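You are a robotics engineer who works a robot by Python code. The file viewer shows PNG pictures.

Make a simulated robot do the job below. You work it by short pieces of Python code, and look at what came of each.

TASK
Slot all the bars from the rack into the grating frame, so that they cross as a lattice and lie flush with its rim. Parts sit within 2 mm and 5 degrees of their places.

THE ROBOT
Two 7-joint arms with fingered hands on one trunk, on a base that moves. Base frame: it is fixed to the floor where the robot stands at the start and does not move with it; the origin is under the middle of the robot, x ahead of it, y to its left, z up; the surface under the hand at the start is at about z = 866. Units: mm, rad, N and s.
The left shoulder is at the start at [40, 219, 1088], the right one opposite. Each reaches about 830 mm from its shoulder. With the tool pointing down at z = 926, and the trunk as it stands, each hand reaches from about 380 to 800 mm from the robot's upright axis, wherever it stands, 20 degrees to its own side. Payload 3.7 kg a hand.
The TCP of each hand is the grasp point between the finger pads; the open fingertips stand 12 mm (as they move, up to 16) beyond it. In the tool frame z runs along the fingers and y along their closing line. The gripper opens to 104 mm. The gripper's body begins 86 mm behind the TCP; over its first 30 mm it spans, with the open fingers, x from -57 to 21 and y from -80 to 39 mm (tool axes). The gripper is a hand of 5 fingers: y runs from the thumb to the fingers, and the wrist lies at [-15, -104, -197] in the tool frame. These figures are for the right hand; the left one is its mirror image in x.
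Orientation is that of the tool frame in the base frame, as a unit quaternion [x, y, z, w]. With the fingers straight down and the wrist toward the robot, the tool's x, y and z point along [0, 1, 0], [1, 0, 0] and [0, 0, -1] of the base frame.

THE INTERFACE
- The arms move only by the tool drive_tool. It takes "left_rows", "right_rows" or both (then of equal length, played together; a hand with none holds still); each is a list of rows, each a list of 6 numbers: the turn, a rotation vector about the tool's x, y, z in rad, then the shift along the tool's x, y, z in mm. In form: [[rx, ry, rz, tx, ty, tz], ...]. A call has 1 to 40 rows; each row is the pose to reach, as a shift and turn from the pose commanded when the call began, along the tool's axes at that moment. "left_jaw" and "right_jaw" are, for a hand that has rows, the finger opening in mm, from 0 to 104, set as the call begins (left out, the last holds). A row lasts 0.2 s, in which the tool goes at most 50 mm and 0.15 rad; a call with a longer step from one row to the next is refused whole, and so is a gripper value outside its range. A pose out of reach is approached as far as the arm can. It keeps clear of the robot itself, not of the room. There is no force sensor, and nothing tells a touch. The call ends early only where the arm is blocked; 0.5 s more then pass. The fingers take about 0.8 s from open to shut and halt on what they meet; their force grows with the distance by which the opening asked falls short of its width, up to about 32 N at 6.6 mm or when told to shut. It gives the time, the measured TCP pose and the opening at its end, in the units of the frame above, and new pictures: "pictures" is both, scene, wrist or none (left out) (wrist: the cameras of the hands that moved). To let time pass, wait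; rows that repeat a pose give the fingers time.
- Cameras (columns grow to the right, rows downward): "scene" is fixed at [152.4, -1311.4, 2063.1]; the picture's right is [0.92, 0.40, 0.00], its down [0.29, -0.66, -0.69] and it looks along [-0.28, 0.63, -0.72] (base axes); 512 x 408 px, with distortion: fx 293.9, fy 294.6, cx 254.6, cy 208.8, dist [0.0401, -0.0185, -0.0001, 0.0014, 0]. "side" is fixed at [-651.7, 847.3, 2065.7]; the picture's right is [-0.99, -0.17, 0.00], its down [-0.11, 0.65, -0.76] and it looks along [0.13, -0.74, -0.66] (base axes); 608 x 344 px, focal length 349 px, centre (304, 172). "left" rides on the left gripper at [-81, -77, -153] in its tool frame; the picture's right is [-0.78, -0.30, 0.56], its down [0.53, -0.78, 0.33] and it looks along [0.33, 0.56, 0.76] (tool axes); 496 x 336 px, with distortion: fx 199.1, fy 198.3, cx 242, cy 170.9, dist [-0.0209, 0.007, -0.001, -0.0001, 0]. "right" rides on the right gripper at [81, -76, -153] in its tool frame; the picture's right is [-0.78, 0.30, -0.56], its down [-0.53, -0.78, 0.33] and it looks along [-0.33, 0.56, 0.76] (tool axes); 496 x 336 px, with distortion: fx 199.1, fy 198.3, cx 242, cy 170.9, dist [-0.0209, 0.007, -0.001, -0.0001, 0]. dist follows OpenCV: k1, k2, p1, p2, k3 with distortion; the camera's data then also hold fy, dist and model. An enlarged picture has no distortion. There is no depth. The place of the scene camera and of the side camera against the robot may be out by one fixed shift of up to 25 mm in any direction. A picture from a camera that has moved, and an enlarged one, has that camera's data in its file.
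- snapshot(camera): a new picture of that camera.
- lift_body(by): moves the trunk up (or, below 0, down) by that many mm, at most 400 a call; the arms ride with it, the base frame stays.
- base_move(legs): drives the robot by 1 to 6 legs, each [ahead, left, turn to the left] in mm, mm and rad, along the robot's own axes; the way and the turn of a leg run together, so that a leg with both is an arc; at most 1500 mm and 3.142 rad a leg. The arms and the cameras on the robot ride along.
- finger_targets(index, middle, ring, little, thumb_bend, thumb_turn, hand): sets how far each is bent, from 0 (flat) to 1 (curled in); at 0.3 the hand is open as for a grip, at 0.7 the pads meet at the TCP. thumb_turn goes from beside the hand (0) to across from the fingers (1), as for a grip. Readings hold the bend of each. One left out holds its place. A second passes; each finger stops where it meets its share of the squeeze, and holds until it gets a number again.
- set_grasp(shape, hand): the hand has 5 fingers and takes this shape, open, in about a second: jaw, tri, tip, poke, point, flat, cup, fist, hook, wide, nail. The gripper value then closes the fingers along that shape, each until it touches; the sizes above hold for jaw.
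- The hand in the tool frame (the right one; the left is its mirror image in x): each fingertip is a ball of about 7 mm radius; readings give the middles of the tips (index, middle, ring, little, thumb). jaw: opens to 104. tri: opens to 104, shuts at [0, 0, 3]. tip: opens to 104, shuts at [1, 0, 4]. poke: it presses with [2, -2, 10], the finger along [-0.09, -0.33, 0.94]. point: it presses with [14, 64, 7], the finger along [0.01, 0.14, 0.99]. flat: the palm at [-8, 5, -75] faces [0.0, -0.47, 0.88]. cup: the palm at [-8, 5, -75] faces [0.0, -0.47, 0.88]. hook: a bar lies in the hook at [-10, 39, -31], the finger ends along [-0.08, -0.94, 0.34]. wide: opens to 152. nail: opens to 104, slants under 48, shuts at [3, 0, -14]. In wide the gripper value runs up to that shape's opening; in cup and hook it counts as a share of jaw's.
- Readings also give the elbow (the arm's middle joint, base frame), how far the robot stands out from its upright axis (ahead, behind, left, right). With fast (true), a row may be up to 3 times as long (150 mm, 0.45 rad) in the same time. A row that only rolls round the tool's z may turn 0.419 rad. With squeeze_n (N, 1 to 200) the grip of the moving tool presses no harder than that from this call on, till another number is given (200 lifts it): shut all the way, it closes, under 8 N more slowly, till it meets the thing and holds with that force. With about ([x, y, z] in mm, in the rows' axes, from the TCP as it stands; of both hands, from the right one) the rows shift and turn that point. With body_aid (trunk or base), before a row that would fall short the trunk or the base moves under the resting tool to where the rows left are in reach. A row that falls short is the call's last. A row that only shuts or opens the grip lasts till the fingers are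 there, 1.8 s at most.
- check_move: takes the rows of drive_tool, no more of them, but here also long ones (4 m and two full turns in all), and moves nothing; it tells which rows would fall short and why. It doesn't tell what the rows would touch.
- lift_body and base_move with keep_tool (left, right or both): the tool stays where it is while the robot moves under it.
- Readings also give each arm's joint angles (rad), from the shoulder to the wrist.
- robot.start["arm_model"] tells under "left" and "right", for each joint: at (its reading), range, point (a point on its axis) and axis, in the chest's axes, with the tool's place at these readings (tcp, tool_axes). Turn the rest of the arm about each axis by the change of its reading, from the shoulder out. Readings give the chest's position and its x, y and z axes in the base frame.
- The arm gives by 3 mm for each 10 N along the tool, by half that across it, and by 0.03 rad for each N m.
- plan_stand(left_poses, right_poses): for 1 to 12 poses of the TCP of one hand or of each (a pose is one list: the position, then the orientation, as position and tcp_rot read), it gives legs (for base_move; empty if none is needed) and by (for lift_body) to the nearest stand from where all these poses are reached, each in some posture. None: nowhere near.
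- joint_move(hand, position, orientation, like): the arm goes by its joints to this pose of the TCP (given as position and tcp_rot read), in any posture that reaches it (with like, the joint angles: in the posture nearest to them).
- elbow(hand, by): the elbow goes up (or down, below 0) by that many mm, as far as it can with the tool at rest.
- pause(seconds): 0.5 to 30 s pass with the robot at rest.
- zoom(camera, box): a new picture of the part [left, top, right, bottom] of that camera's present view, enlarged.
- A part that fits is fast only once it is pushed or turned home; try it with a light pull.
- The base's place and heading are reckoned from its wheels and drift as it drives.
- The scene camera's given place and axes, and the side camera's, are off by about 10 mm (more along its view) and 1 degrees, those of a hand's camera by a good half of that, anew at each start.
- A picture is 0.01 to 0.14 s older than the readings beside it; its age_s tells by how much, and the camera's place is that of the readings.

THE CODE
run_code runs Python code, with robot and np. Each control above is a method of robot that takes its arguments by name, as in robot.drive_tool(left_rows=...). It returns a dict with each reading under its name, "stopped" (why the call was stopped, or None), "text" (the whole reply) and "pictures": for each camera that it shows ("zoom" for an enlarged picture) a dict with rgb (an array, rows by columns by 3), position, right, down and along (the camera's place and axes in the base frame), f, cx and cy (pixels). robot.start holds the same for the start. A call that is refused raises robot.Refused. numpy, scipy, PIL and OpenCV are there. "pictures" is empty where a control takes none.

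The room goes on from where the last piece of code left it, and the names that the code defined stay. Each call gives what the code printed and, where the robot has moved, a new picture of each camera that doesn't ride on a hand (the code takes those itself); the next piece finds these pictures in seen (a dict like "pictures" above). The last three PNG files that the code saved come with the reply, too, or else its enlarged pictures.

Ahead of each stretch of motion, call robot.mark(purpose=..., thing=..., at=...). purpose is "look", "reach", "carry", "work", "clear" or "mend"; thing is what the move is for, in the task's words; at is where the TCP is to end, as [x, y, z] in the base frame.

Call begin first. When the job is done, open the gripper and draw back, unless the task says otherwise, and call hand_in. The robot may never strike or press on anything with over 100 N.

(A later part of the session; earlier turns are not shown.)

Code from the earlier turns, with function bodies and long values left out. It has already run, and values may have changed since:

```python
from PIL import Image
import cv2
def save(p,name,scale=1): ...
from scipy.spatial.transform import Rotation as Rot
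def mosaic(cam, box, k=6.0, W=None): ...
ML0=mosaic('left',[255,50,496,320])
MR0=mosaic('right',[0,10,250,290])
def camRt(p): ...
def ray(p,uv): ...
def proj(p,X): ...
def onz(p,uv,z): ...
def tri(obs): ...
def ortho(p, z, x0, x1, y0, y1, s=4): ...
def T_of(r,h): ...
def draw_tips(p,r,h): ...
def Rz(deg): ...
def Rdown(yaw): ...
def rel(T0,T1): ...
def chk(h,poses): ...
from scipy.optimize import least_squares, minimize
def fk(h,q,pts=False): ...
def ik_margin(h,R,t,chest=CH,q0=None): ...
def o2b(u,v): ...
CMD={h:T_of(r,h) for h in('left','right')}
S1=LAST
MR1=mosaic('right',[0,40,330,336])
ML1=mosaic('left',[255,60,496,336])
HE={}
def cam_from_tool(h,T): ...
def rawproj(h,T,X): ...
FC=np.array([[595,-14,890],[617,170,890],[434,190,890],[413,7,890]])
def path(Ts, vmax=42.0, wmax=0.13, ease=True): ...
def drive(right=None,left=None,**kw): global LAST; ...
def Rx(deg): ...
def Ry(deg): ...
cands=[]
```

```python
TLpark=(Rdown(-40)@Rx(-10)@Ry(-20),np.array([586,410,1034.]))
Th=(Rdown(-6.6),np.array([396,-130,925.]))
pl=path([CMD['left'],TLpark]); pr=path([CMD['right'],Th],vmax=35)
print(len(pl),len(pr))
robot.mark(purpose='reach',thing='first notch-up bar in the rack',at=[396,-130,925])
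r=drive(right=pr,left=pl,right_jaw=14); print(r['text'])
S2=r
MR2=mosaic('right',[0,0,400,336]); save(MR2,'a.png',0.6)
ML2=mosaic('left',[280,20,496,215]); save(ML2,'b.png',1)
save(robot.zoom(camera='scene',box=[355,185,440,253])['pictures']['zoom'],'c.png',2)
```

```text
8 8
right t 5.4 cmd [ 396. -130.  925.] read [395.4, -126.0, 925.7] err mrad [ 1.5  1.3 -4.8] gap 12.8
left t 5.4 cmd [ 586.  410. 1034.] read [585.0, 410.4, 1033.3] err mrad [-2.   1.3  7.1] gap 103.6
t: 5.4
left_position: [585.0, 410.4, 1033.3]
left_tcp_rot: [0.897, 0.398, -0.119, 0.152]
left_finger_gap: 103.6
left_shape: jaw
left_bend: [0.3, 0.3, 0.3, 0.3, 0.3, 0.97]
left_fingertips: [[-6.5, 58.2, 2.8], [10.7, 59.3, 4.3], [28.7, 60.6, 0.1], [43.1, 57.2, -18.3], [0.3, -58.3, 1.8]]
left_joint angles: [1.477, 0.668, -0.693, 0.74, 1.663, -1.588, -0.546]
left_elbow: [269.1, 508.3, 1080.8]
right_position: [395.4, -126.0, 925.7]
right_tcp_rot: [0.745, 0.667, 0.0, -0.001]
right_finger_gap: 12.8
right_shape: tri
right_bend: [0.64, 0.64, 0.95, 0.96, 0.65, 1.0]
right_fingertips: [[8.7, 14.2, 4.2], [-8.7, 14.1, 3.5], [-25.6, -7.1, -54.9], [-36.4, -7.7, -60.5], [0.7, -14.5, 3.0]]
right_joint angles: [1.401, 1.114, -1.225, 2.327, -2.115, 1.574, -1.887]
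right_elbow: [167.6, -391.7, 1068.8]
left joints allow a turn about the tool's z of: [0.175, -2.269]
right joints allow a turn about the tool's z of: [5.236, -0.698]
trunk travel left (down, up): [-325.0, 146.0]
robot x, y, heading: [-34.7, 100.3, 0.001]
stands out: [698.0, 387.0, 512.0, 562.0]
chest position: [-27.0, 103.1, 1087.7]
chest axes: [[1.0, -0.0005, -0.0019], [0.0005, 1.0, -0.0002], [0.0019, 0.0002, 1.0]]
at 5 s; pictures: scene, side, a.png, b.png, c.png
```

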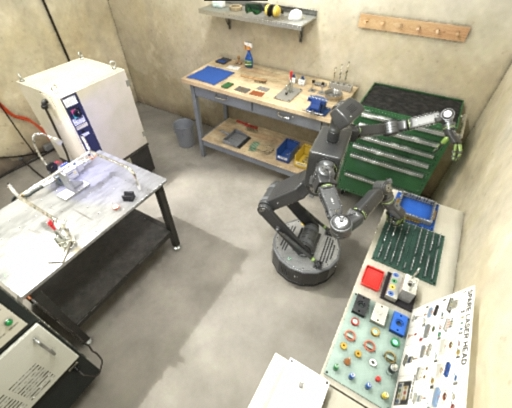

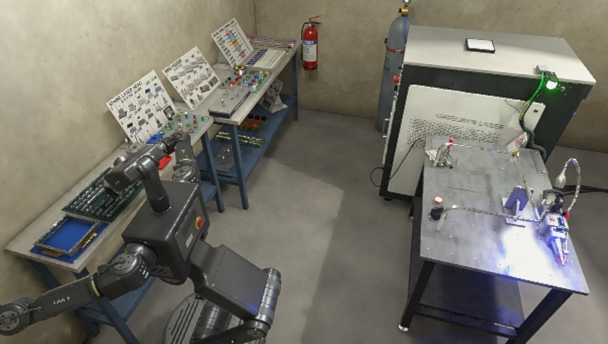

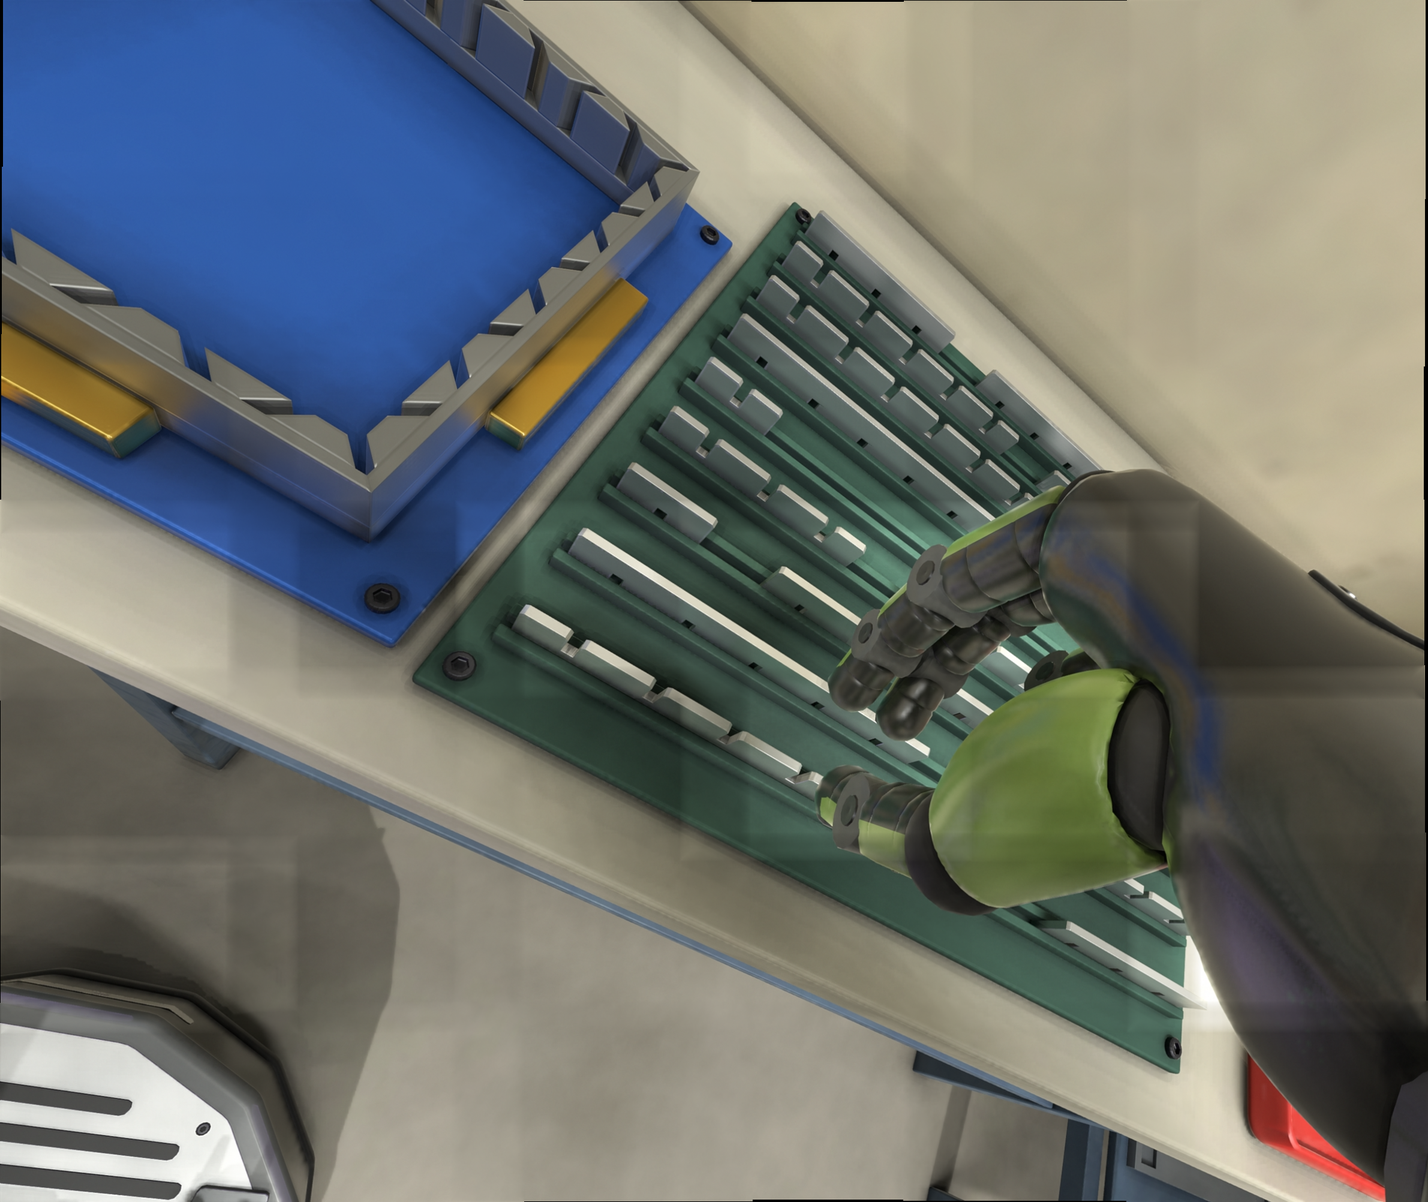

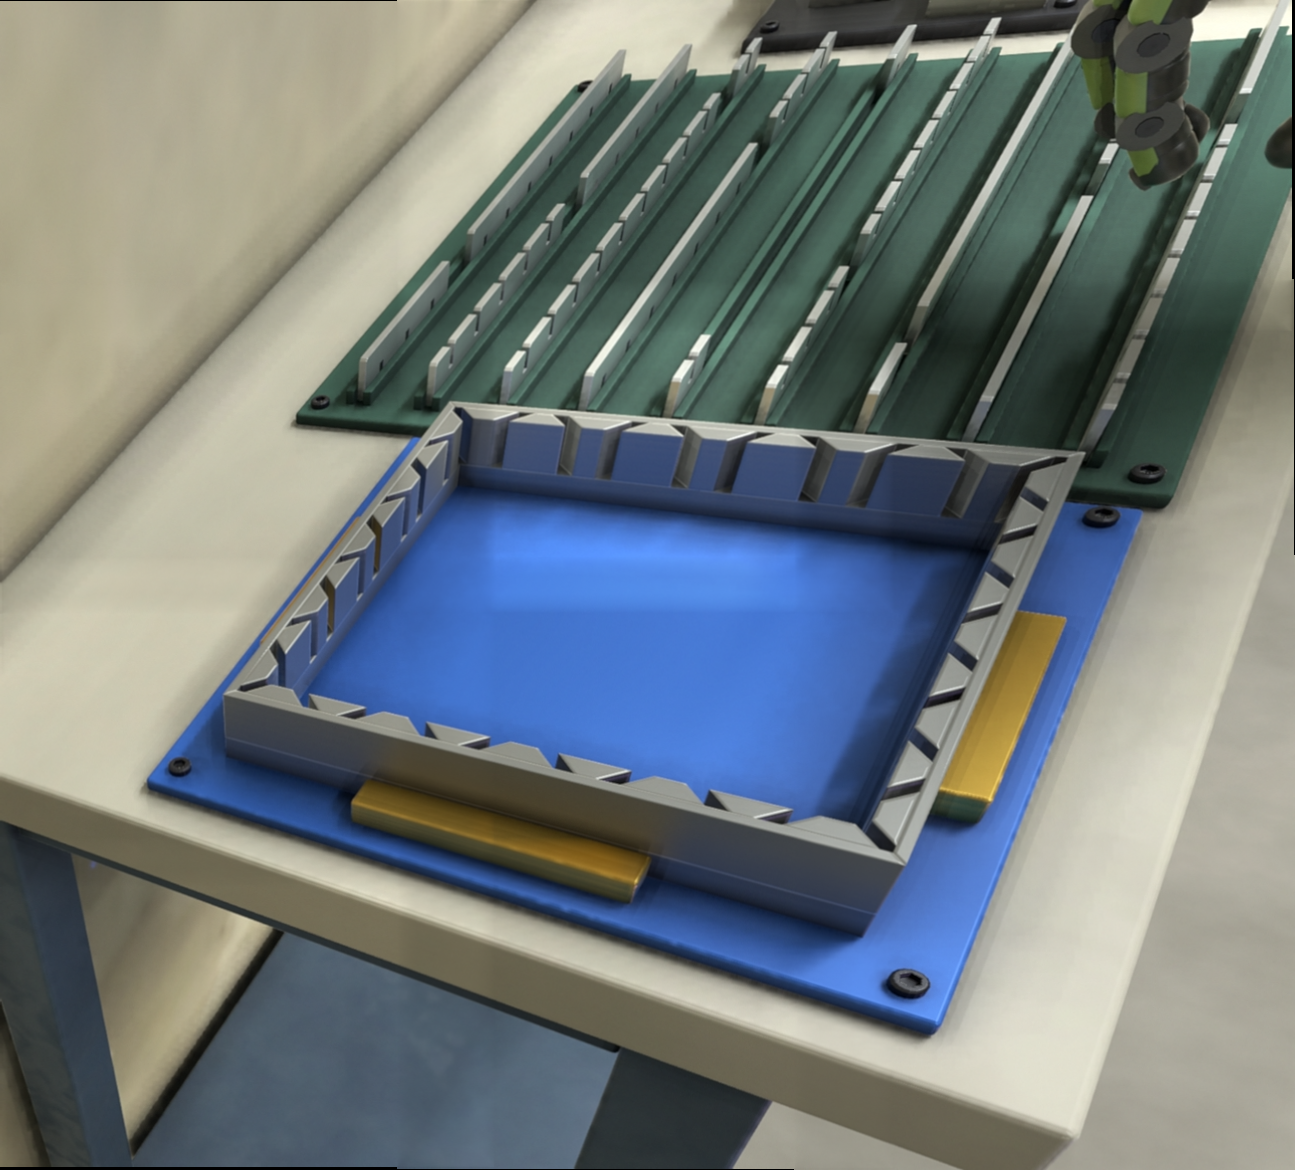

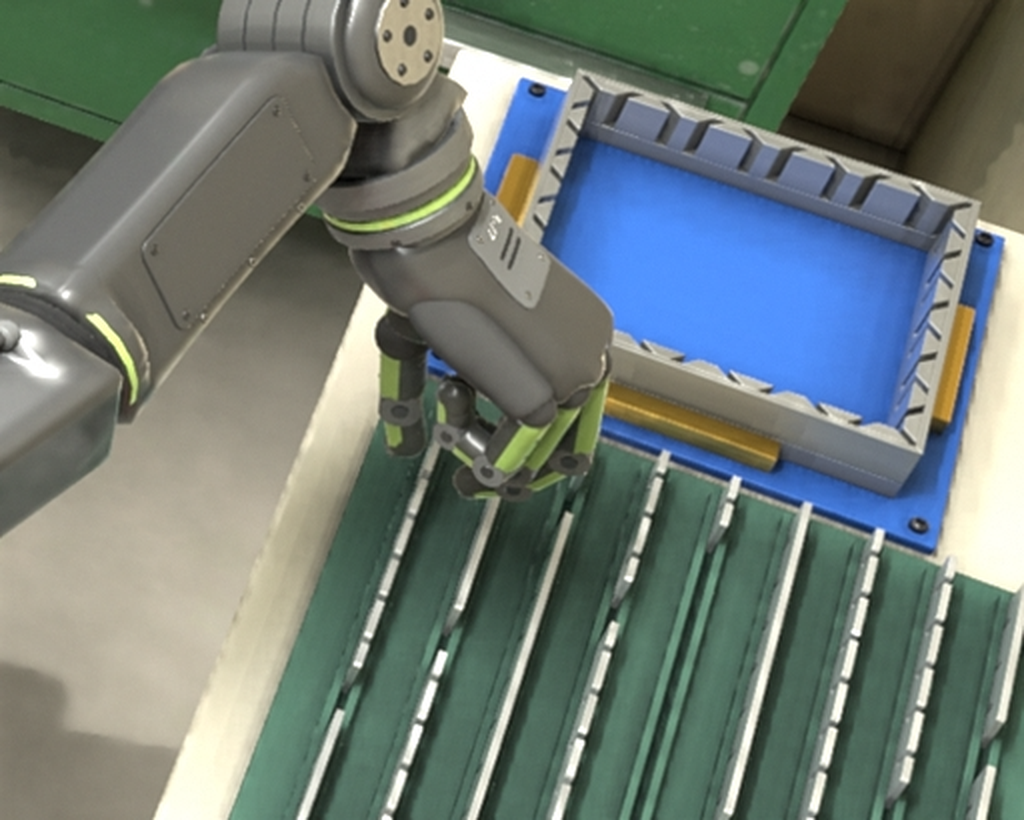

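```python
VIEWS={'L0':ML0,'R0':MR0,'L1':ML1,'R1':MR1,'L2':ML2,'R2':MR2}
OBS={'L0':dict(bFR=(560,661),bNR=(936,1283),bNL=(235,1439),gFL=(555,506),gNL=(1066,1284),fFR=(529,676),fNR=(862,1249),fNL=(226,1400),fFL=(68,889)),
'R0':dict(bFR=(664,555),bNR=(46,953),gFL=(835,527),gNL=(123,1030),gFR=(1419,1011),gNR=(1095,1602),fFR=(608,496),fFL=(38,47)),
'R1':{k:(u/.7,v/.7) for k,(u,v) in dict(bFR=(680,350),bNR=(382,616),gNL=(425,662),gFL=(769,326),fFL=(342,58),fFR=(660,321),fNR=(379,558)).items()},
'L1':{k:(u/.7,v/.7) for k,(u,v) in dict(bFL=(175,444),bFR=(560,253),bNR=(896,655),bNL=(332,811),gFL=(547,148),fFL=(186,435),fFR=(547,255),fNR=(852,623),fNL=(335,773)).items()},
'R2':{k:(u/.6,v/.6) for k,(u,v) in dict(bFR=(709,235),bNR=(381,597),gNL=(458,665),gFL=(803,216),gNR=(1172,1047),fFR=(698,172),fNR=(371,491)).items()},
'L2':dict(bFL=(179,766),bNL=(908,982),bNR=(1101,516),gNL=(1146,472),gFL=(320,402),gFR=(585,86),fFL=(223,693),fNL=(905,863),fNR=(1084,453),fFR=(453,402))}
names=sorted({k for o in OBS.values() for k in o}); vn=list(VIEWS)
X0=np.array([tri([(VIEWS[v],OBS[v][n]) for v in vn if n in OBS[v]])[0] for n in names])
def apply(R,t,d): return R@Rot.from_rotvec(d[:3]).as_matrix(), t+R@d[3:]
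def projRt(p,R,t,X):
    Y=(np.asarray(X,float)-t)@R
    return np.stack([Y[...,0]/Y[...,2]*p['f']+p['cx'],Y[...,1]/Y[...,2]*p['f']+p['cy']],-1)
def unpack(x):
    X=x[:3*len(names)].reshape(-1,3); o=3*len(names); he={'L':x[o:o+6],'R':x[o+6:o+12]}; dv=x[o+12:o+12+6*len(vn)].reshape(-1,6); b0=x[-3:]
    cams={}
    for i,v in enumerate(vn):
        R,t=camRt(VIEWS[v]); R,t=apply(R,t,he[v[0]]); R,t=apply(R,t,dv[i])
        if v[1]=='0': R=Rz(np.degrees(b0[2]))@R; t=Rz(np.degrees(b0[2]))@t+[b0[0],b0[1],0]
        cams[v]=(R,t)
    return X,he,dv,b0,cams
def res(x):
    X,he,dv,b0,cams=unpack(x); r=[]
    for v in vn:
        for n,uv in OBS[v].items(): r+=list((projRt(VIEWS[v],*cams[v],X[names.index(n)])-uv)/1.0)
    for h in he: r+=list(he[h]/[.007,.007,.007,4,4,4])
    r+=list((dv/[.002,.002,.002,1,1,1]).ravel())+list(b0/[3,3,.005])
    return np.array(r)
s=least_squares(res,np.r_[X0.ravel(),np.zeros(12+6*len(vn)+3)],x_scale='jac')
X,he,dv,b0,CAMS=unpack(s.x); LM=dict(zip(names,X))
for n in names: print(n,LM[n])
print({h:(he[h][:3]*1000,he[h][3:]) for h in he}); print(dv*[1000,1000,1000,1,1,1],b0*[1,1,1000]); print(np.sqrt(np.mean(s.fun[:2*sum(len(o) for o in OBS.values())]**2)))
for a,b in(('fFL','fFR'),('fFR','fNR'),('fNR','fNL'),('fNL','fFL'),('bFL','bFR'),('bFR','bNR'),('bNR','bNL'),('bNL','bFL'),('gFL','gFR'),('gNL','gNR'),('gFL','gNL'),('gFR','gNR')):
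    d=LM[a]-LM[b]; print(a,b,np.linalg.norm(d).round(2),(np.degrees(np.arctan2(d[1],d[0]))%90-90).round(2))
```

```text
bFL [623.78 174.07 871.48]
bFR [600.01 -26.13 871.62]
bNL [423.89 197.3  871.36]
bNR [400.28  -2.72 871.13]
fFL [610.18 163.8  899.7 ]
fFR [589.4  -12.94 899.67]
fNL [434.19 183.62 899.33]
fNR [413.43   7.4  899.14]
gFL [652.83 -56.94 871.74]
gFR [ 617.6  -362.12  871.48]
gNL [391.43 -26.86 870.98]
gNR [ 356.06 -331.63  871.28]
{'L': (array([-2.29, -0.07,  4.52]), array([2.12, 0.41, 0.69])), 'R': (array([ 1.67, -1.32, -4.45]), array([-2.05, -3.55, -2.23]))}
[[ 0.3  -1.23 -0.07  0.14 -0.15  0.45]
 [-0.9  -1.26  0.31 -0.44  0.3   0.34]
 [-1.36 -0.12 -0.26 -0.21 -0.01 -0.65]
 [ 1.24  0.38 -0.75 -0.   -0.01 -1.07]
 [ 0.87  1.34  0.7   0.21  0.19  0.25]
 [-0.21  0.77  0.08  0.31 -0.51  0.59]] [ 1.34  0.25 -0.94]
0.6414760191184259
fFL fFR 177.97 -6.71
fFR fNR 177.14 -6.59
fNR fNL 177.44 -6.72
fNL fFL 177.11 -6.42
bFL bFR 201.61 -6.77
bFR bNR 201.09 -6.68
bNR bNL 201.42 -6.73
bNL bFL 201.24 -6.63
gFL gFR 307.21 -6.59
gNL gNR 306.81 -6.62
gFL gNL 263.13 -6.56
gFR gNR 263.31 -6.65
at 5 s; pictures: none, as the robot has not moved
```

```python
def withcam(p,R,t):
    q=dict(p); q['right'],q['down'],q['along']=R.T; q['position']=t; return q
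V={v:withcam(VIEWS[v],*CAMS[v]) for v in vn}
def crop(p,box,k):
    return Image.fromarray(p['rgb']).crop(box).resize((int((box[2]-box[0])*k),int((box[3]-box[1])*k)),Image.BICUBIC)
crop(MR2,(280,500,860,920),2.4).save('a.png')
crop(MR2,(780,820,1400,1380),2.2).save('b.png')
crop(ML2,(640,380,1100,580),3).save('c.png')
```

```text
at 5 s; pictures: a.png, b.png, c.png
```

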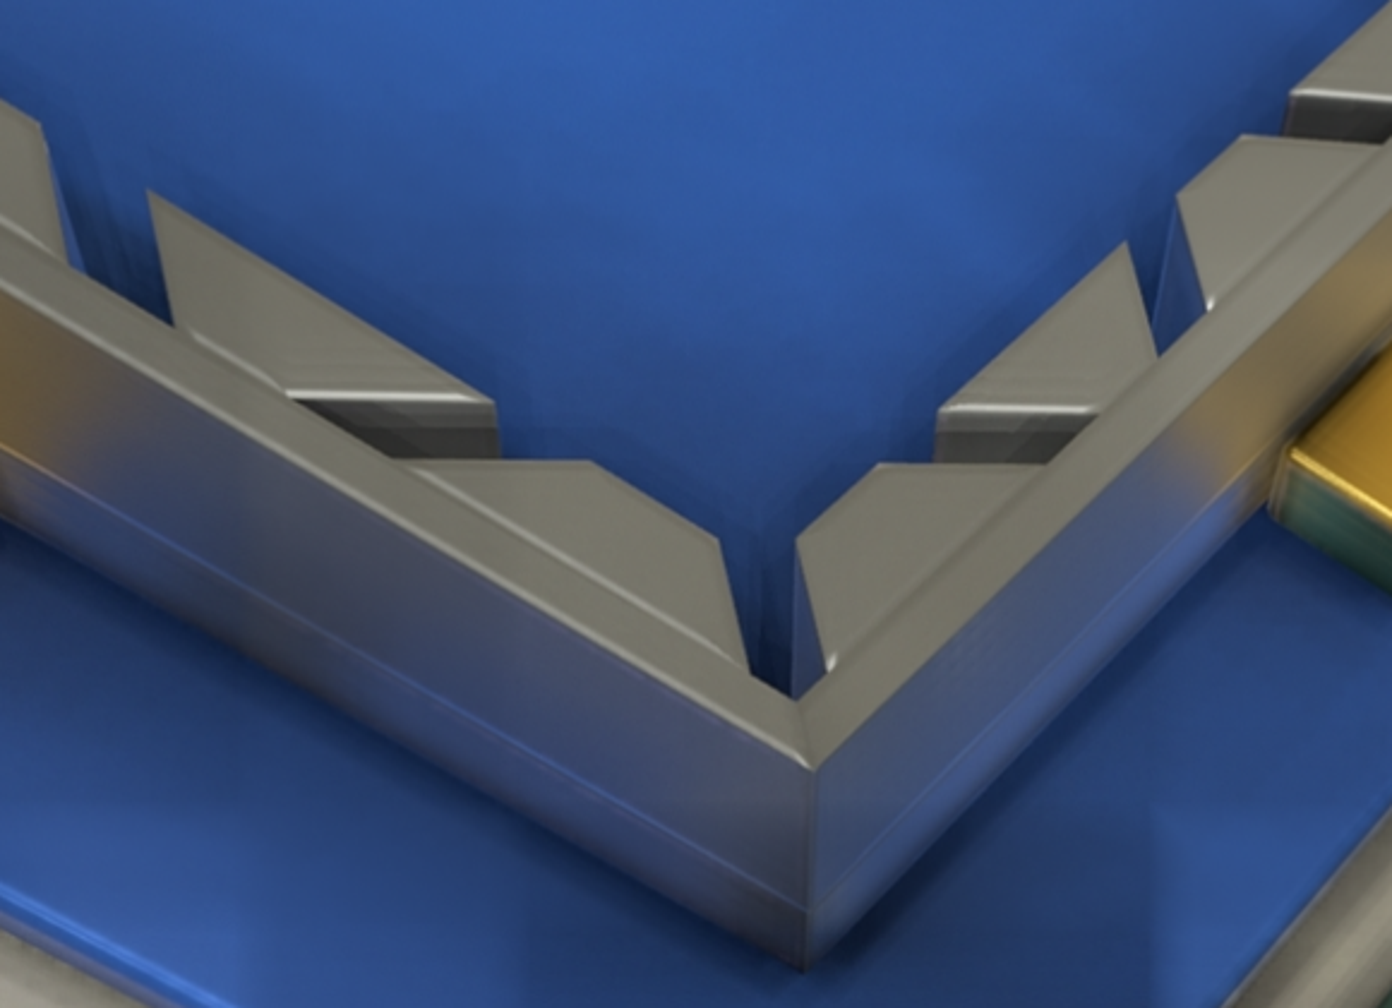

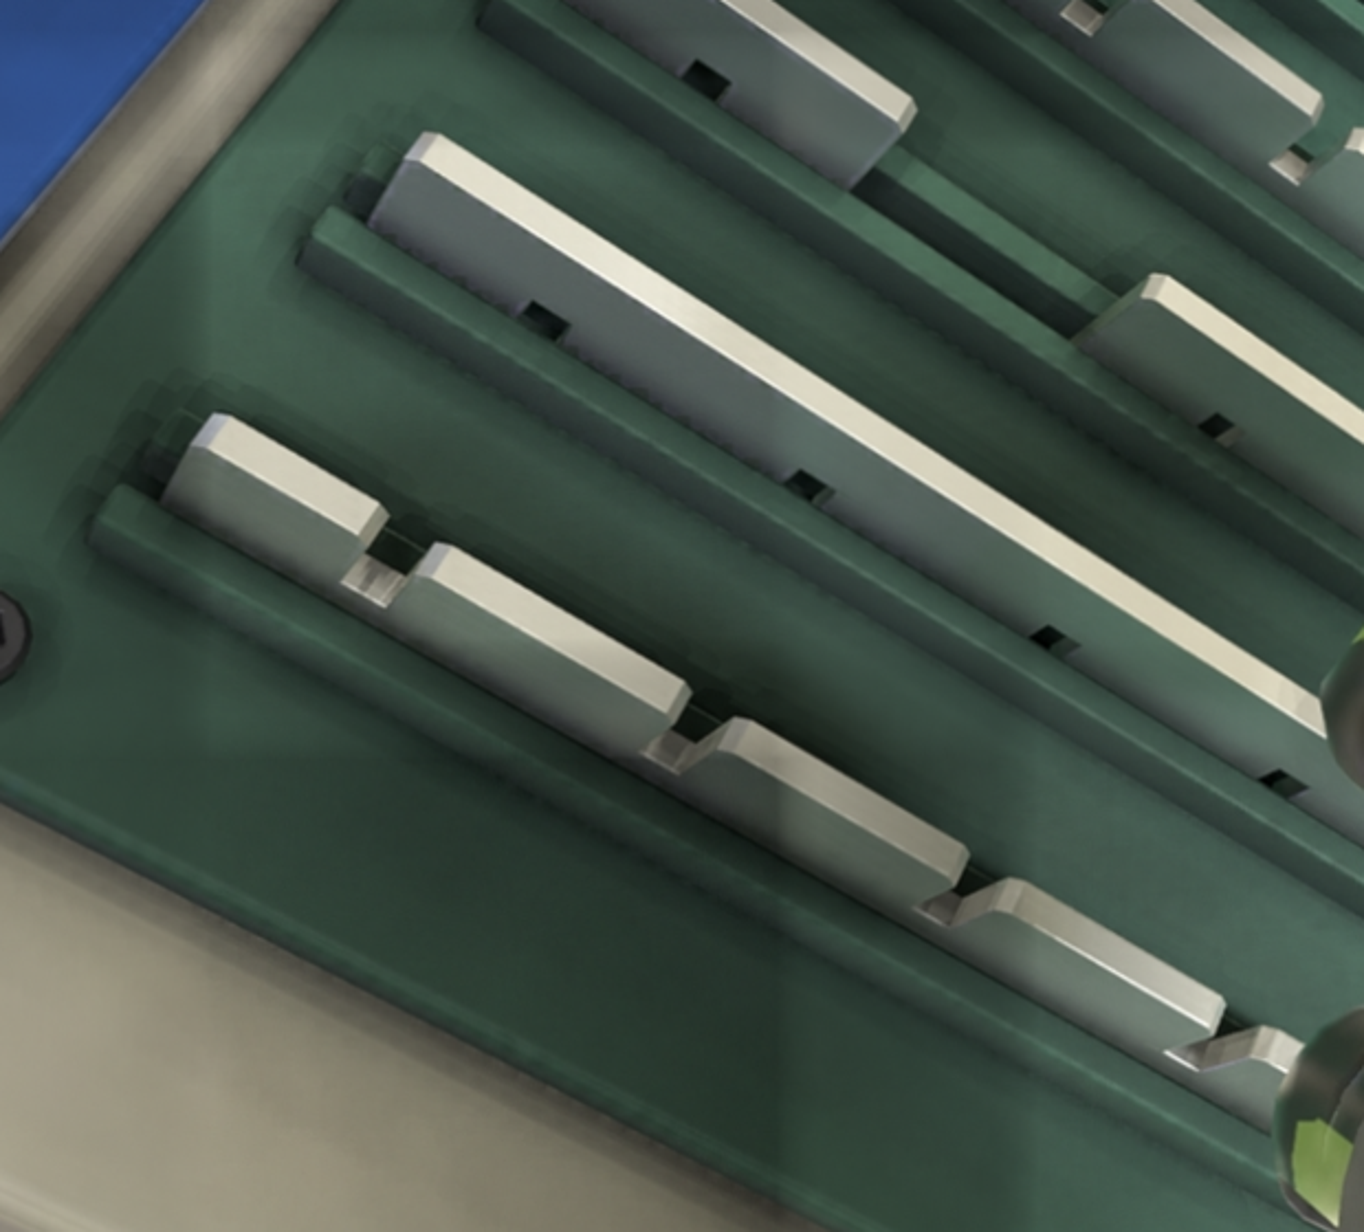

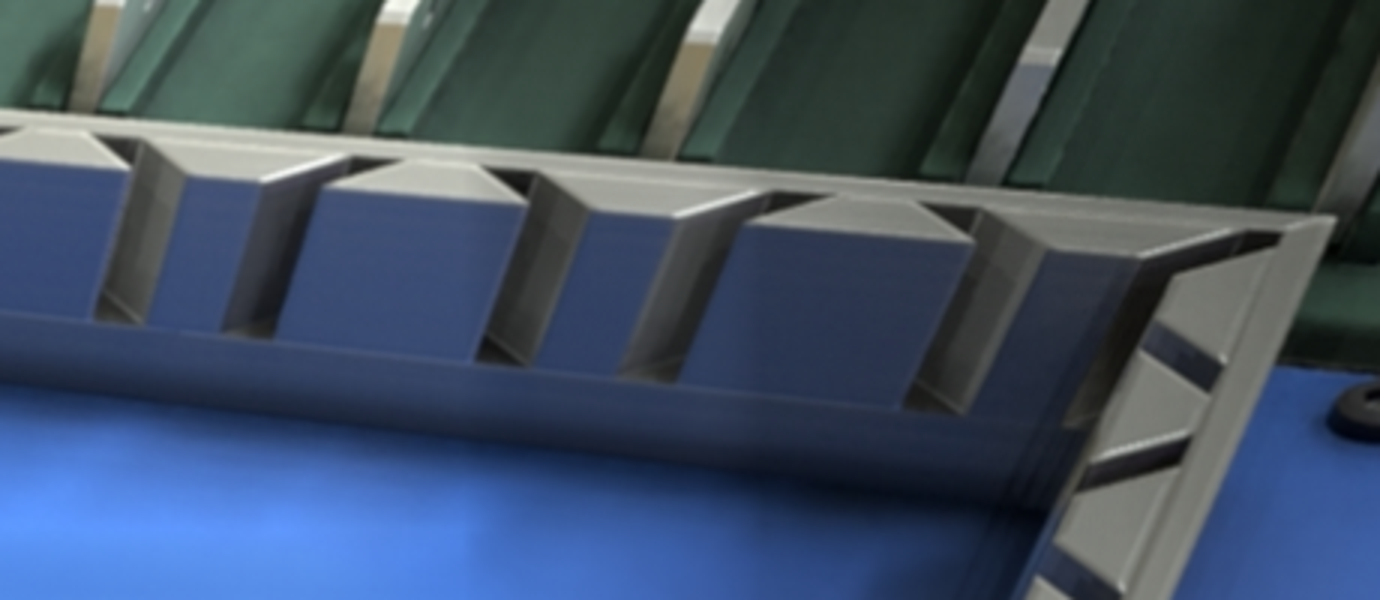

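```python
from scipy.ndimage import gaussian_filter1d
def feat(p):
    if 'F' not in p:
        p['F']=cv2.GaussianBlur(np.sqrt(p['rgb'].astype(np.float32)+4)*16,(0,0),0.7)
        p['valid']=cv2.erode((p['rgb'].max(2)>0).astype(np.uint8),np.ones((7,7),np.uint8))
    return p['F']
def measure(p,R,t,P,D,r=6,minG=2.5,mask=None):
    # P: Nx3 points on edges, D: Nx3 directions. returns measured 2D pts, normals, weights
    F=feat(p); uv=projRt(p,R,t,P); tg=projRt(p,R,t,P+0.2*D)-uv; tg/=np.linalg.norm(tg,axis=1,keepdims=True)+1e-9
    n=np.stack([-tg[:,1],tg[:,0]],1); s=np.arange(-r-1.5,r+1.51,0.5)
    prof=0
    for a in(-2,-1,0,1,2):
        q=(uv[:,None,:]+s[None,:,None]*n[:,None,:]+a*tg[:,None,:]).astype(np.float32)
        prof=prof+cv2.remap(F,q[...,0],q[...,1],cv2.INTER_LINEAR,borderMode=cv2.BORDER_REPLICATE)/5
    g=np.linalg.norm(np.gradient(prof,0.5,axis=1),axis=2)/np.sqrt(3)
    ismax=np.zeros_like(g,bool); ismax[:,2:-2]=(g[:,2:-2]>=g[:,1:-3])&(g[:,2:-2]>g[:,3:-1])
    sc=g*ismax*np.exp(-0.5*(s/(0.8*r))**2); j=sc.argmax(1).clip(1,len(s)-2); i=np.arange(len(j))
    y0,y1,y2=g[i,j-1],g[i,j],g[i,j+1]; off=s[j]+0.25*(y0-y2)/np.minimum(y0-2*y1+y2,-1e-6)
    H,W=F.shape[:2]; ok=(sc[i,j]>0)&(y1>minG)&(uv[:,0]>r+3)&(uv[:,0]<W-r-3)&(uv[:,1]>r+3)&(uv[:,1]<H-r-3)&(((P-t)@R)[:,2]>20)
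    ui=uv.round().astype(int); ui[:,0]=ui[:,0].clip(0,W-1); ui[:,1]=ui[:,1].clip(0,H-1)
    ok&=p['valid'][ui[:,1],ui[:,0]]>0
    if mask is not None: ok&=~mask[ui[:,1],ui[:,0]]
    return uv+off[:,None]*n,n,ok*np.minimum(1,y1/8)
def segpts(segs):
    P=[];D=[]
    for A,B,n in segs:
        A=np.array(A,float);B=np.array(B,float); u=(np.arange(n)+0.5)/n
        P.append(A+u[:,None]*(B-A)); D.append(np.tile((B-A)/np.linalg.norm(B-A),(n,1)))
    return np.concatenate(P),np.concatenate(D)
s2=np.sqrt(2)
def frame_segs(g,parts=('outer','inner','slot','end')):
    A,b,a,p,w=g[:5]; S=[]
    if 'outer' in parts: S.append(((A,-A+2,0),(A,A-2,0),40))
    hw=w/s2; m=0.7
    c1=lambda k,u: k*p*s2-u   # family 1: v at given u
    c2=lambda k,u: u-k*p*s2
    if 'slot' in parts:
        for k in range(1,5):
            for c in(c1,c2):
                for sg in(-1,1): S.append(((a+m,c(k,a+m)+sg*hw,0),(b-m,c(k,b-m)+sg*hw,0),5))
        for sg in(-1,1): S.append(((a+m,sg*(a+m-hw),0),(b-m,sg*(b-m-hw),0),5))
    if 'inner' in parts:
        cs=np.sort([c(k,a) for k in range(0,5) for c in(c1,c2)])
        for i in range(len(cs)-1): S.append(((a,cs[i]+hw+1,0),(a,cs[i+1]-hw-1,0),4))
    if 'end' in parts:
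        for k in range(1,5):
            for c in(c1,c2): S.append(((b,c(k,b)-hw+1.2,0),(b,c(k,b)+hw-1.2,0),2))
    P,D=segpts(S)
    return np.concatenate([P@Rz(90*i).T for i in range(4)]),np.concatenate([D@Rz(90*i).T for i in range(4)])
FP=np.r_[np.mean([LM[k] for k in('fFL','fFR','fNL','fNR')],0),-6.65]
def f2b(P,FP_=None):
    FP_=FP if FP_ is None else FP_
    return np.asarray(P,float)@Rz(FP_[3]).T+FP_[:3]
def orthoF(p,R,t,T,x0,x1,y0,y1,s,z=0):
    xs=x1-(np.arange(int((x1-x0)*s))+0.5)/s; ys=y1-(np.arange(int((y1-y0)*s))+0.5)/s
    X=np.stack(np.broadcast_arrays(xs[:,None],ys[None,:],z),-1)@T[0].T+T[1]
    uv=projRt(p,R,t,X).astype(np.float32)
    return cv2.remap(p['rgb'],uv[...,0],uv[...,1],cv2.INTER_CUBIC)
G=np.array([88.7,85.7,78.7,25.1,4.0])
im=orthoF(ML0,*CAMS['L0'],(Rz(FP[3]),FP[:3]),-95,95,-95,95,7)
P,D=frame_segs(G)
for q in P: cv2.circle(im,(int((95-q[1])*7),int((95-q[0])*7)),1,(255,0,0),-1)
Image.fromarray(im).save('a.png'); print(FP)
```

```text
[511.8   85.47 899.46  -6.65]
at 5 s; pictures: a.png
```

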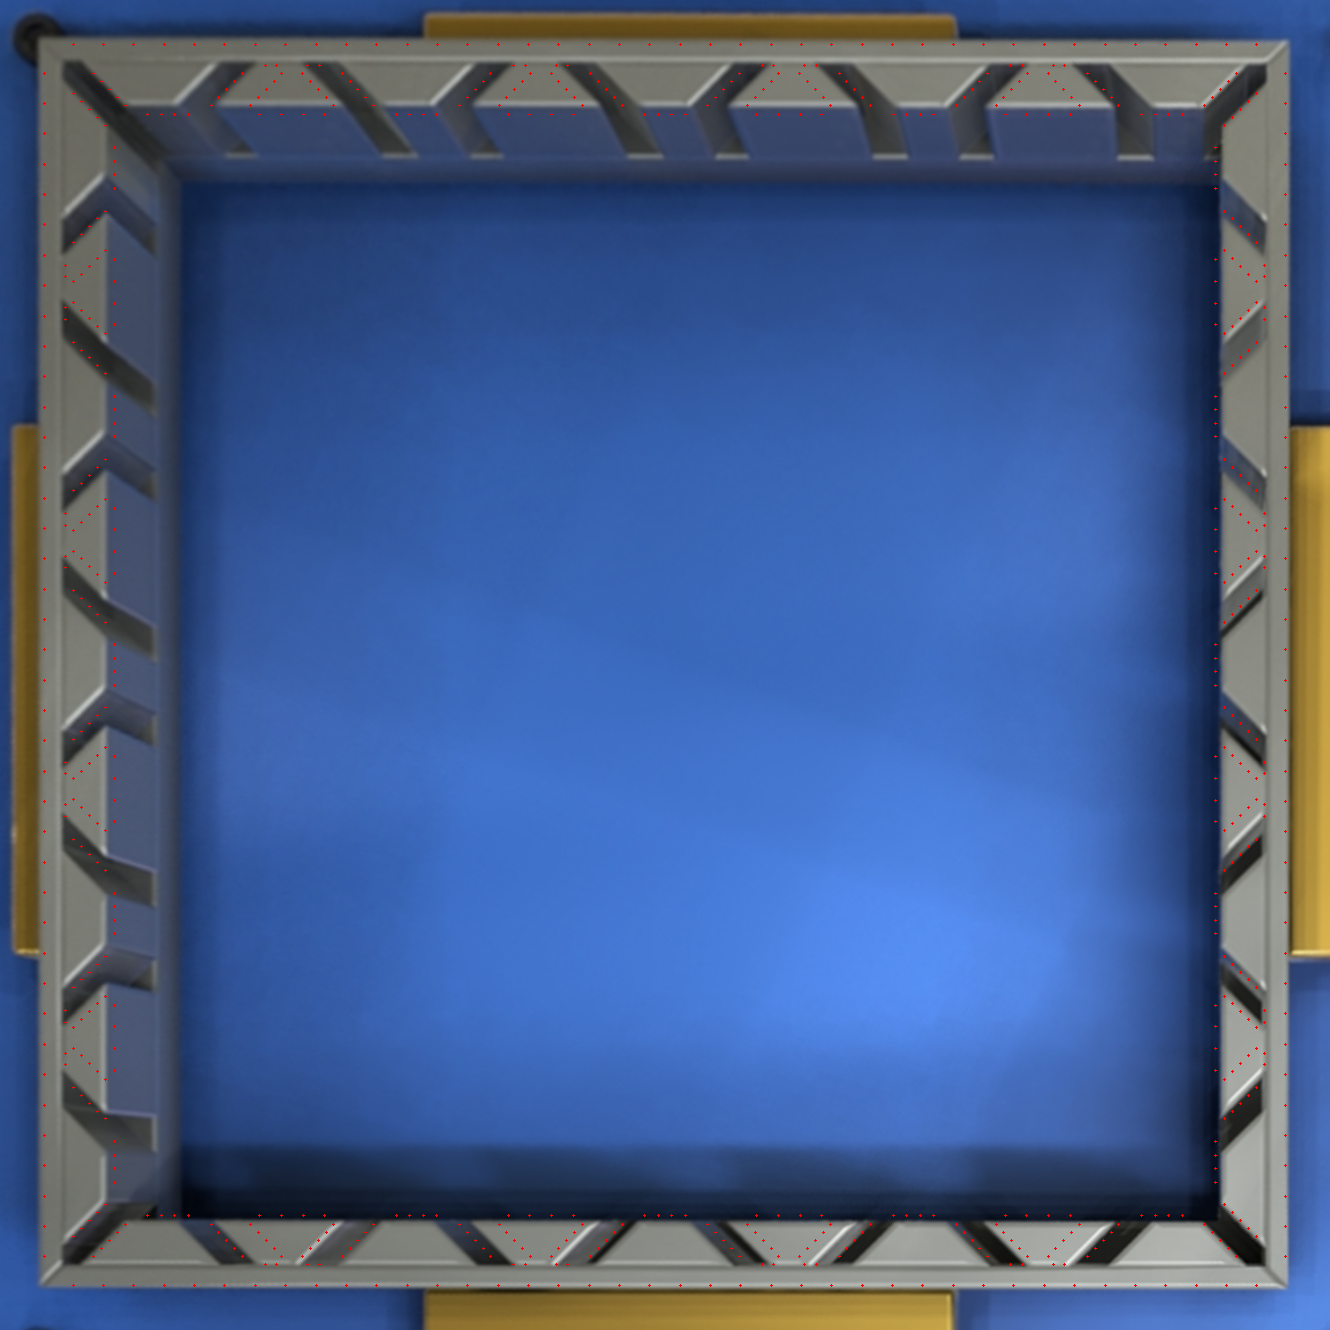

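```python
G=np.array([89.3,86.0,79.8,25.93,3.8]); FP=FP+[0.2,0,0,0]
# screws stay as point features; frame corners are replaced by edges
snames=[n for n in names if n[0] in 'bg']
def unpack2(x):
    g=x[:5]; fp=x[5:9]; o=9; X=x[o:o+3*len(snames)].reshape(-1,3); o+=3*len(snames)
    he={'L':x[o:o+6],'R':x[o+6:o+12]}; dv=x[o+12:o+12+6*len(vn)].reshape(-1,6); b0=x[-3:]; cams={}
    for i,v in enumerate(vn):
        R,t=camRt(VIEWS[v]); R,t=apply(R,t,he[v[0]]); R,t=apply(R,t,dv[i])
        if v[1]=='0': R=Rz(np.degrees(b0[2]))@R; t=Rz(np.degrees(b0[2]))@t+[b0[0],b0[1],0]
        cams[v]=(R,t)
    return g,fp,X,he,dv,b0,cams
x=np.r_[G,FP,np.array([LM[n] for n in snames]).ravel(),he['L'],he['R'],dv.ravel(),b0]
for r_ in(4,3,2.5):
    g,fp,X,he,dv,b0,cams=unpack2(x); P,D=frame_segs(g)
    M={v:measure(VIEWS[v],*cams[v],f2b(P,fp),D@Rz(fp[3]).T,r=r_) for v in vn}
    def res2(x):
        g,fp,X,he,dv,b0,cams=unpack2(x); P=f2b(frame_segs(g)[0],fp); r=[]
        for v in vn:
            m,n,w=M[v]; e=((projRt(VIEWS[v],*cams[v],P)-m)*n).sum(1); r.append(w*np.sign(e)*np.sqrt(2*(np.sqrt(1+(e/0.5)**2)-1))*0.4)
        for v in vn:
            for n,uv in OBS[v].items():
                if n in snames: r.append((projRt(VIEWS[v],*cams[v],X[snames.index(n)])-uv)/1.0)
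        for h in he: r.append(he[h]/[.007,.007,.007,4,4,4])
        r.append((dv/[.002,.002,.002,1,1,1]).ravel()); r.append(b0/[3,3,.005])
        return np.concatenate(r)
    s=least_squares(res2,x,x_scale='jac',max_nfev=15); x=s.x
    g,fp,X,he,dv,b0,cams=unpack2(x); print(g,fp,s.cost)
G,FP,CAMS=g.copy(),fp.copy(),cams; LM.update(dict(zip(snames,X)))
print({h:(he[h][:3]*1000,he[h][3:]) for h in he}); print(dv*[1000,1000,1000,1,1,1])
for n in snames: print(n,LM[n],(LM[n]-FP[:3])@Rz(FP[3]))
im=orthoF(ML0,*CAMS['L0'],(Rz(FP[3]),FP[:3]),-95,95,-95,95,7)
P,D=frame_segs(G)
for q in P: cv2.circle(im,(int((95-q[1])*7),int((95-q[0])*7)),1,(255,0,0),-1)
Image.fromarray(im).save('a.png')
V={v:withcam(VIEWS[v],*CAMS[v]) for v in vn}
for n,a,b in [('L1 end',(902,753),(659,778)),('L3 end',(1204,762),(736,944)),('U1 end',(1045,943),(504,903)),('U3',(856,372),(1012,682))]: print(n,*tri([(V['L0'],a),(V['R0'],b)]))
```

```text
[89.2  85.92 79.56 25.92  3.65] [512.18  84.54 899.34  -6.62] 148.14488018244313
[89.2  85.92 79.57 25.92  3.65] [512.17  84.51 899.32  -6.62] 132.66252484961475
[89.2  85.92 79.57 25.92  3.65] [512.16  84.43 899.31  -6.62] 123.47708423131932
{'L': (array([-2.63,  0.55,  3.46]), array([ 2.87, -0.16,  1.17])), 'R': (array([-0.06, -2.24, -3.75]), array([-1.05, -3.67, -1.09]))}
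[[ 0.51 -0.63 -0.64 -0.22 -0.22  0.07]
 [-1.28 -1.23  0.1  -0.04  0.17  0.02]
 [-0.64  0.27 -0.38  0.42  0.46  0.07]
 [ 0.67 -0.    0.2   0.11 -0.   -0.69]
 [-0.09  0.4   1.31 -0.02 -0.25 -0.06]
 [ 0.6   1.06 -0.61 -0.14 -0.39  0.6 ]]
bFL [623.99 172.66 870.59] [100.92 100.53 -28.72]
bFR [600.48 -27.22 870.87] [ 100.59 -100.73  -28.44]
bNL [423.9  195.88 871.01] [-100.52  100.54  -28.3 ]
bNR [400.63  -3.75 871.14] [-100.63 -100.45  -28.17]
gFL [653.27 -58.06 871.  ] [ 156.59 -125.28  -28.31]
gFR [ 618.16 -363.55  870.72] [ 156.91 -432.78  -28.59]
gNL [391.75 -27.89 871.05] [-106.67 -125.44  -28.26]
gNR [ 356.47 -333.17  870.06] [-106.54 -432.76  -29.25]
L1 end [518.45 -79.67 888.96] [0.20016787847447104, 0.2001678784744944]
L3 end [ 483.89 -127.74  887.49] [0.10069844706920102, 0.10069844706910883]
U1 end [460.92 -73.3  887.66] [0.09433461550028951, 0.09433461550043042]
U3 [ 626.55 -144.05  890.68] [0.28900976877168755, 0.2890097687715928]
at 5 s; pictures: a.png
```

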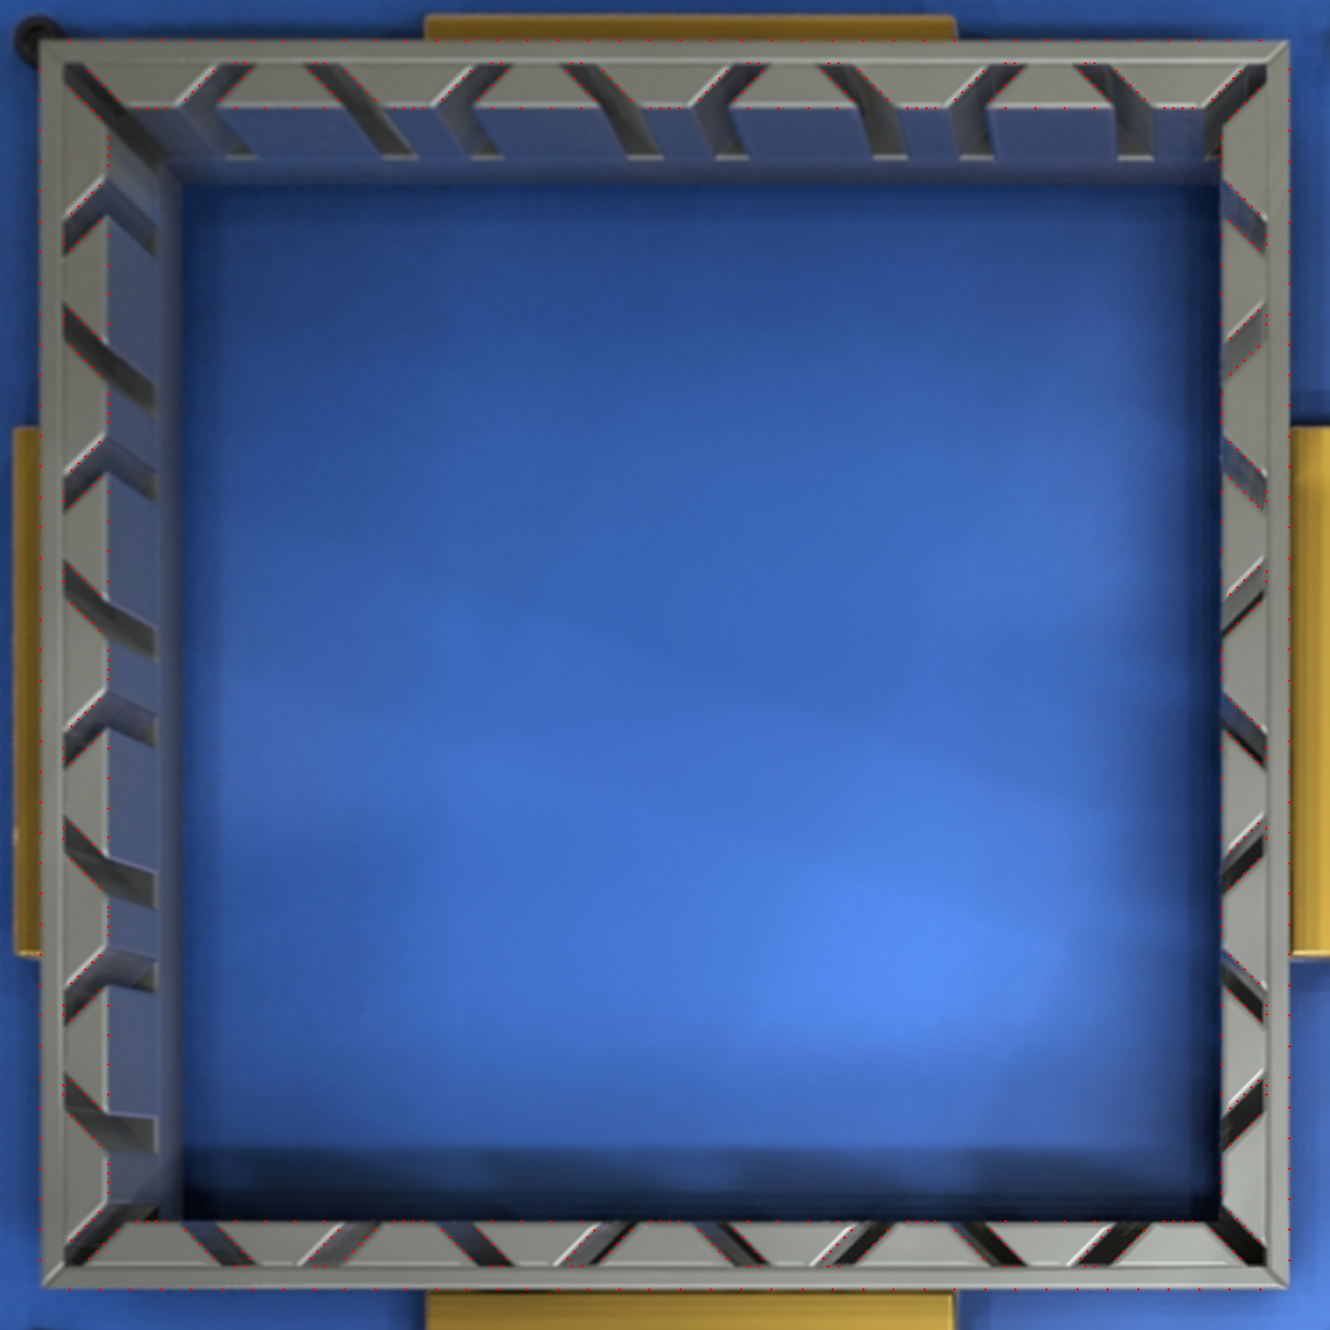

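```python
TF=(Rz(FP[3]),FP[:3].copy())
def toF(T): return TF[0].T@T[0],TF[0].T@(T[1]-TF[1])
def toB(T): return TF[0]@T[0],TF[0]@T[1]+TF[1]
CF={v:toF(CAMS[v]) for v in vn}
def plane(p,cam,O,ex,ey,nx,ny,s,grid=0):
    # picture of the plane O+ex*i+ey*j (ex to the right, ey down)
    X=np.array(O,float)+((np.arange(int(nx*s))+0.5)/s)[None,:,None]*np.array(ex,float)+((np.arange(int(ny*s))+0.5)/s)[:,None,None]*np.array(ey,float)
    uv=projRt(p,*cam,X).astype(np.float32); im=cv2.remap(p['rgb'],uv[...,0],uv[...,1],cv2.INTER_CUBIC)
    if grid:
        for i in np.arange(0,nx,grid):
            for j in np.arange(0,ny,grid): cv2.circle(im,(int(i*s),int(j*s)),1,(255,0,0),-1)
    return im
ims=[plane(VIEWS[v],CF[v],(-50,-120,-10.3),(0,-1,0),(-1,0,0),110,50,12,10) for v in('R2','L0','L2')]
Image.fromarray(np.vstack(ims)).save('a.png')
Image.fromarray(plane(VIEWS['R0'],CF['R0'],(170,-110,-10.3),(0,-1,0),(-1,0,0),340,290,4,10)).save('b.png')
```

```text
at 5 s; pictures: a.png, b.png
```

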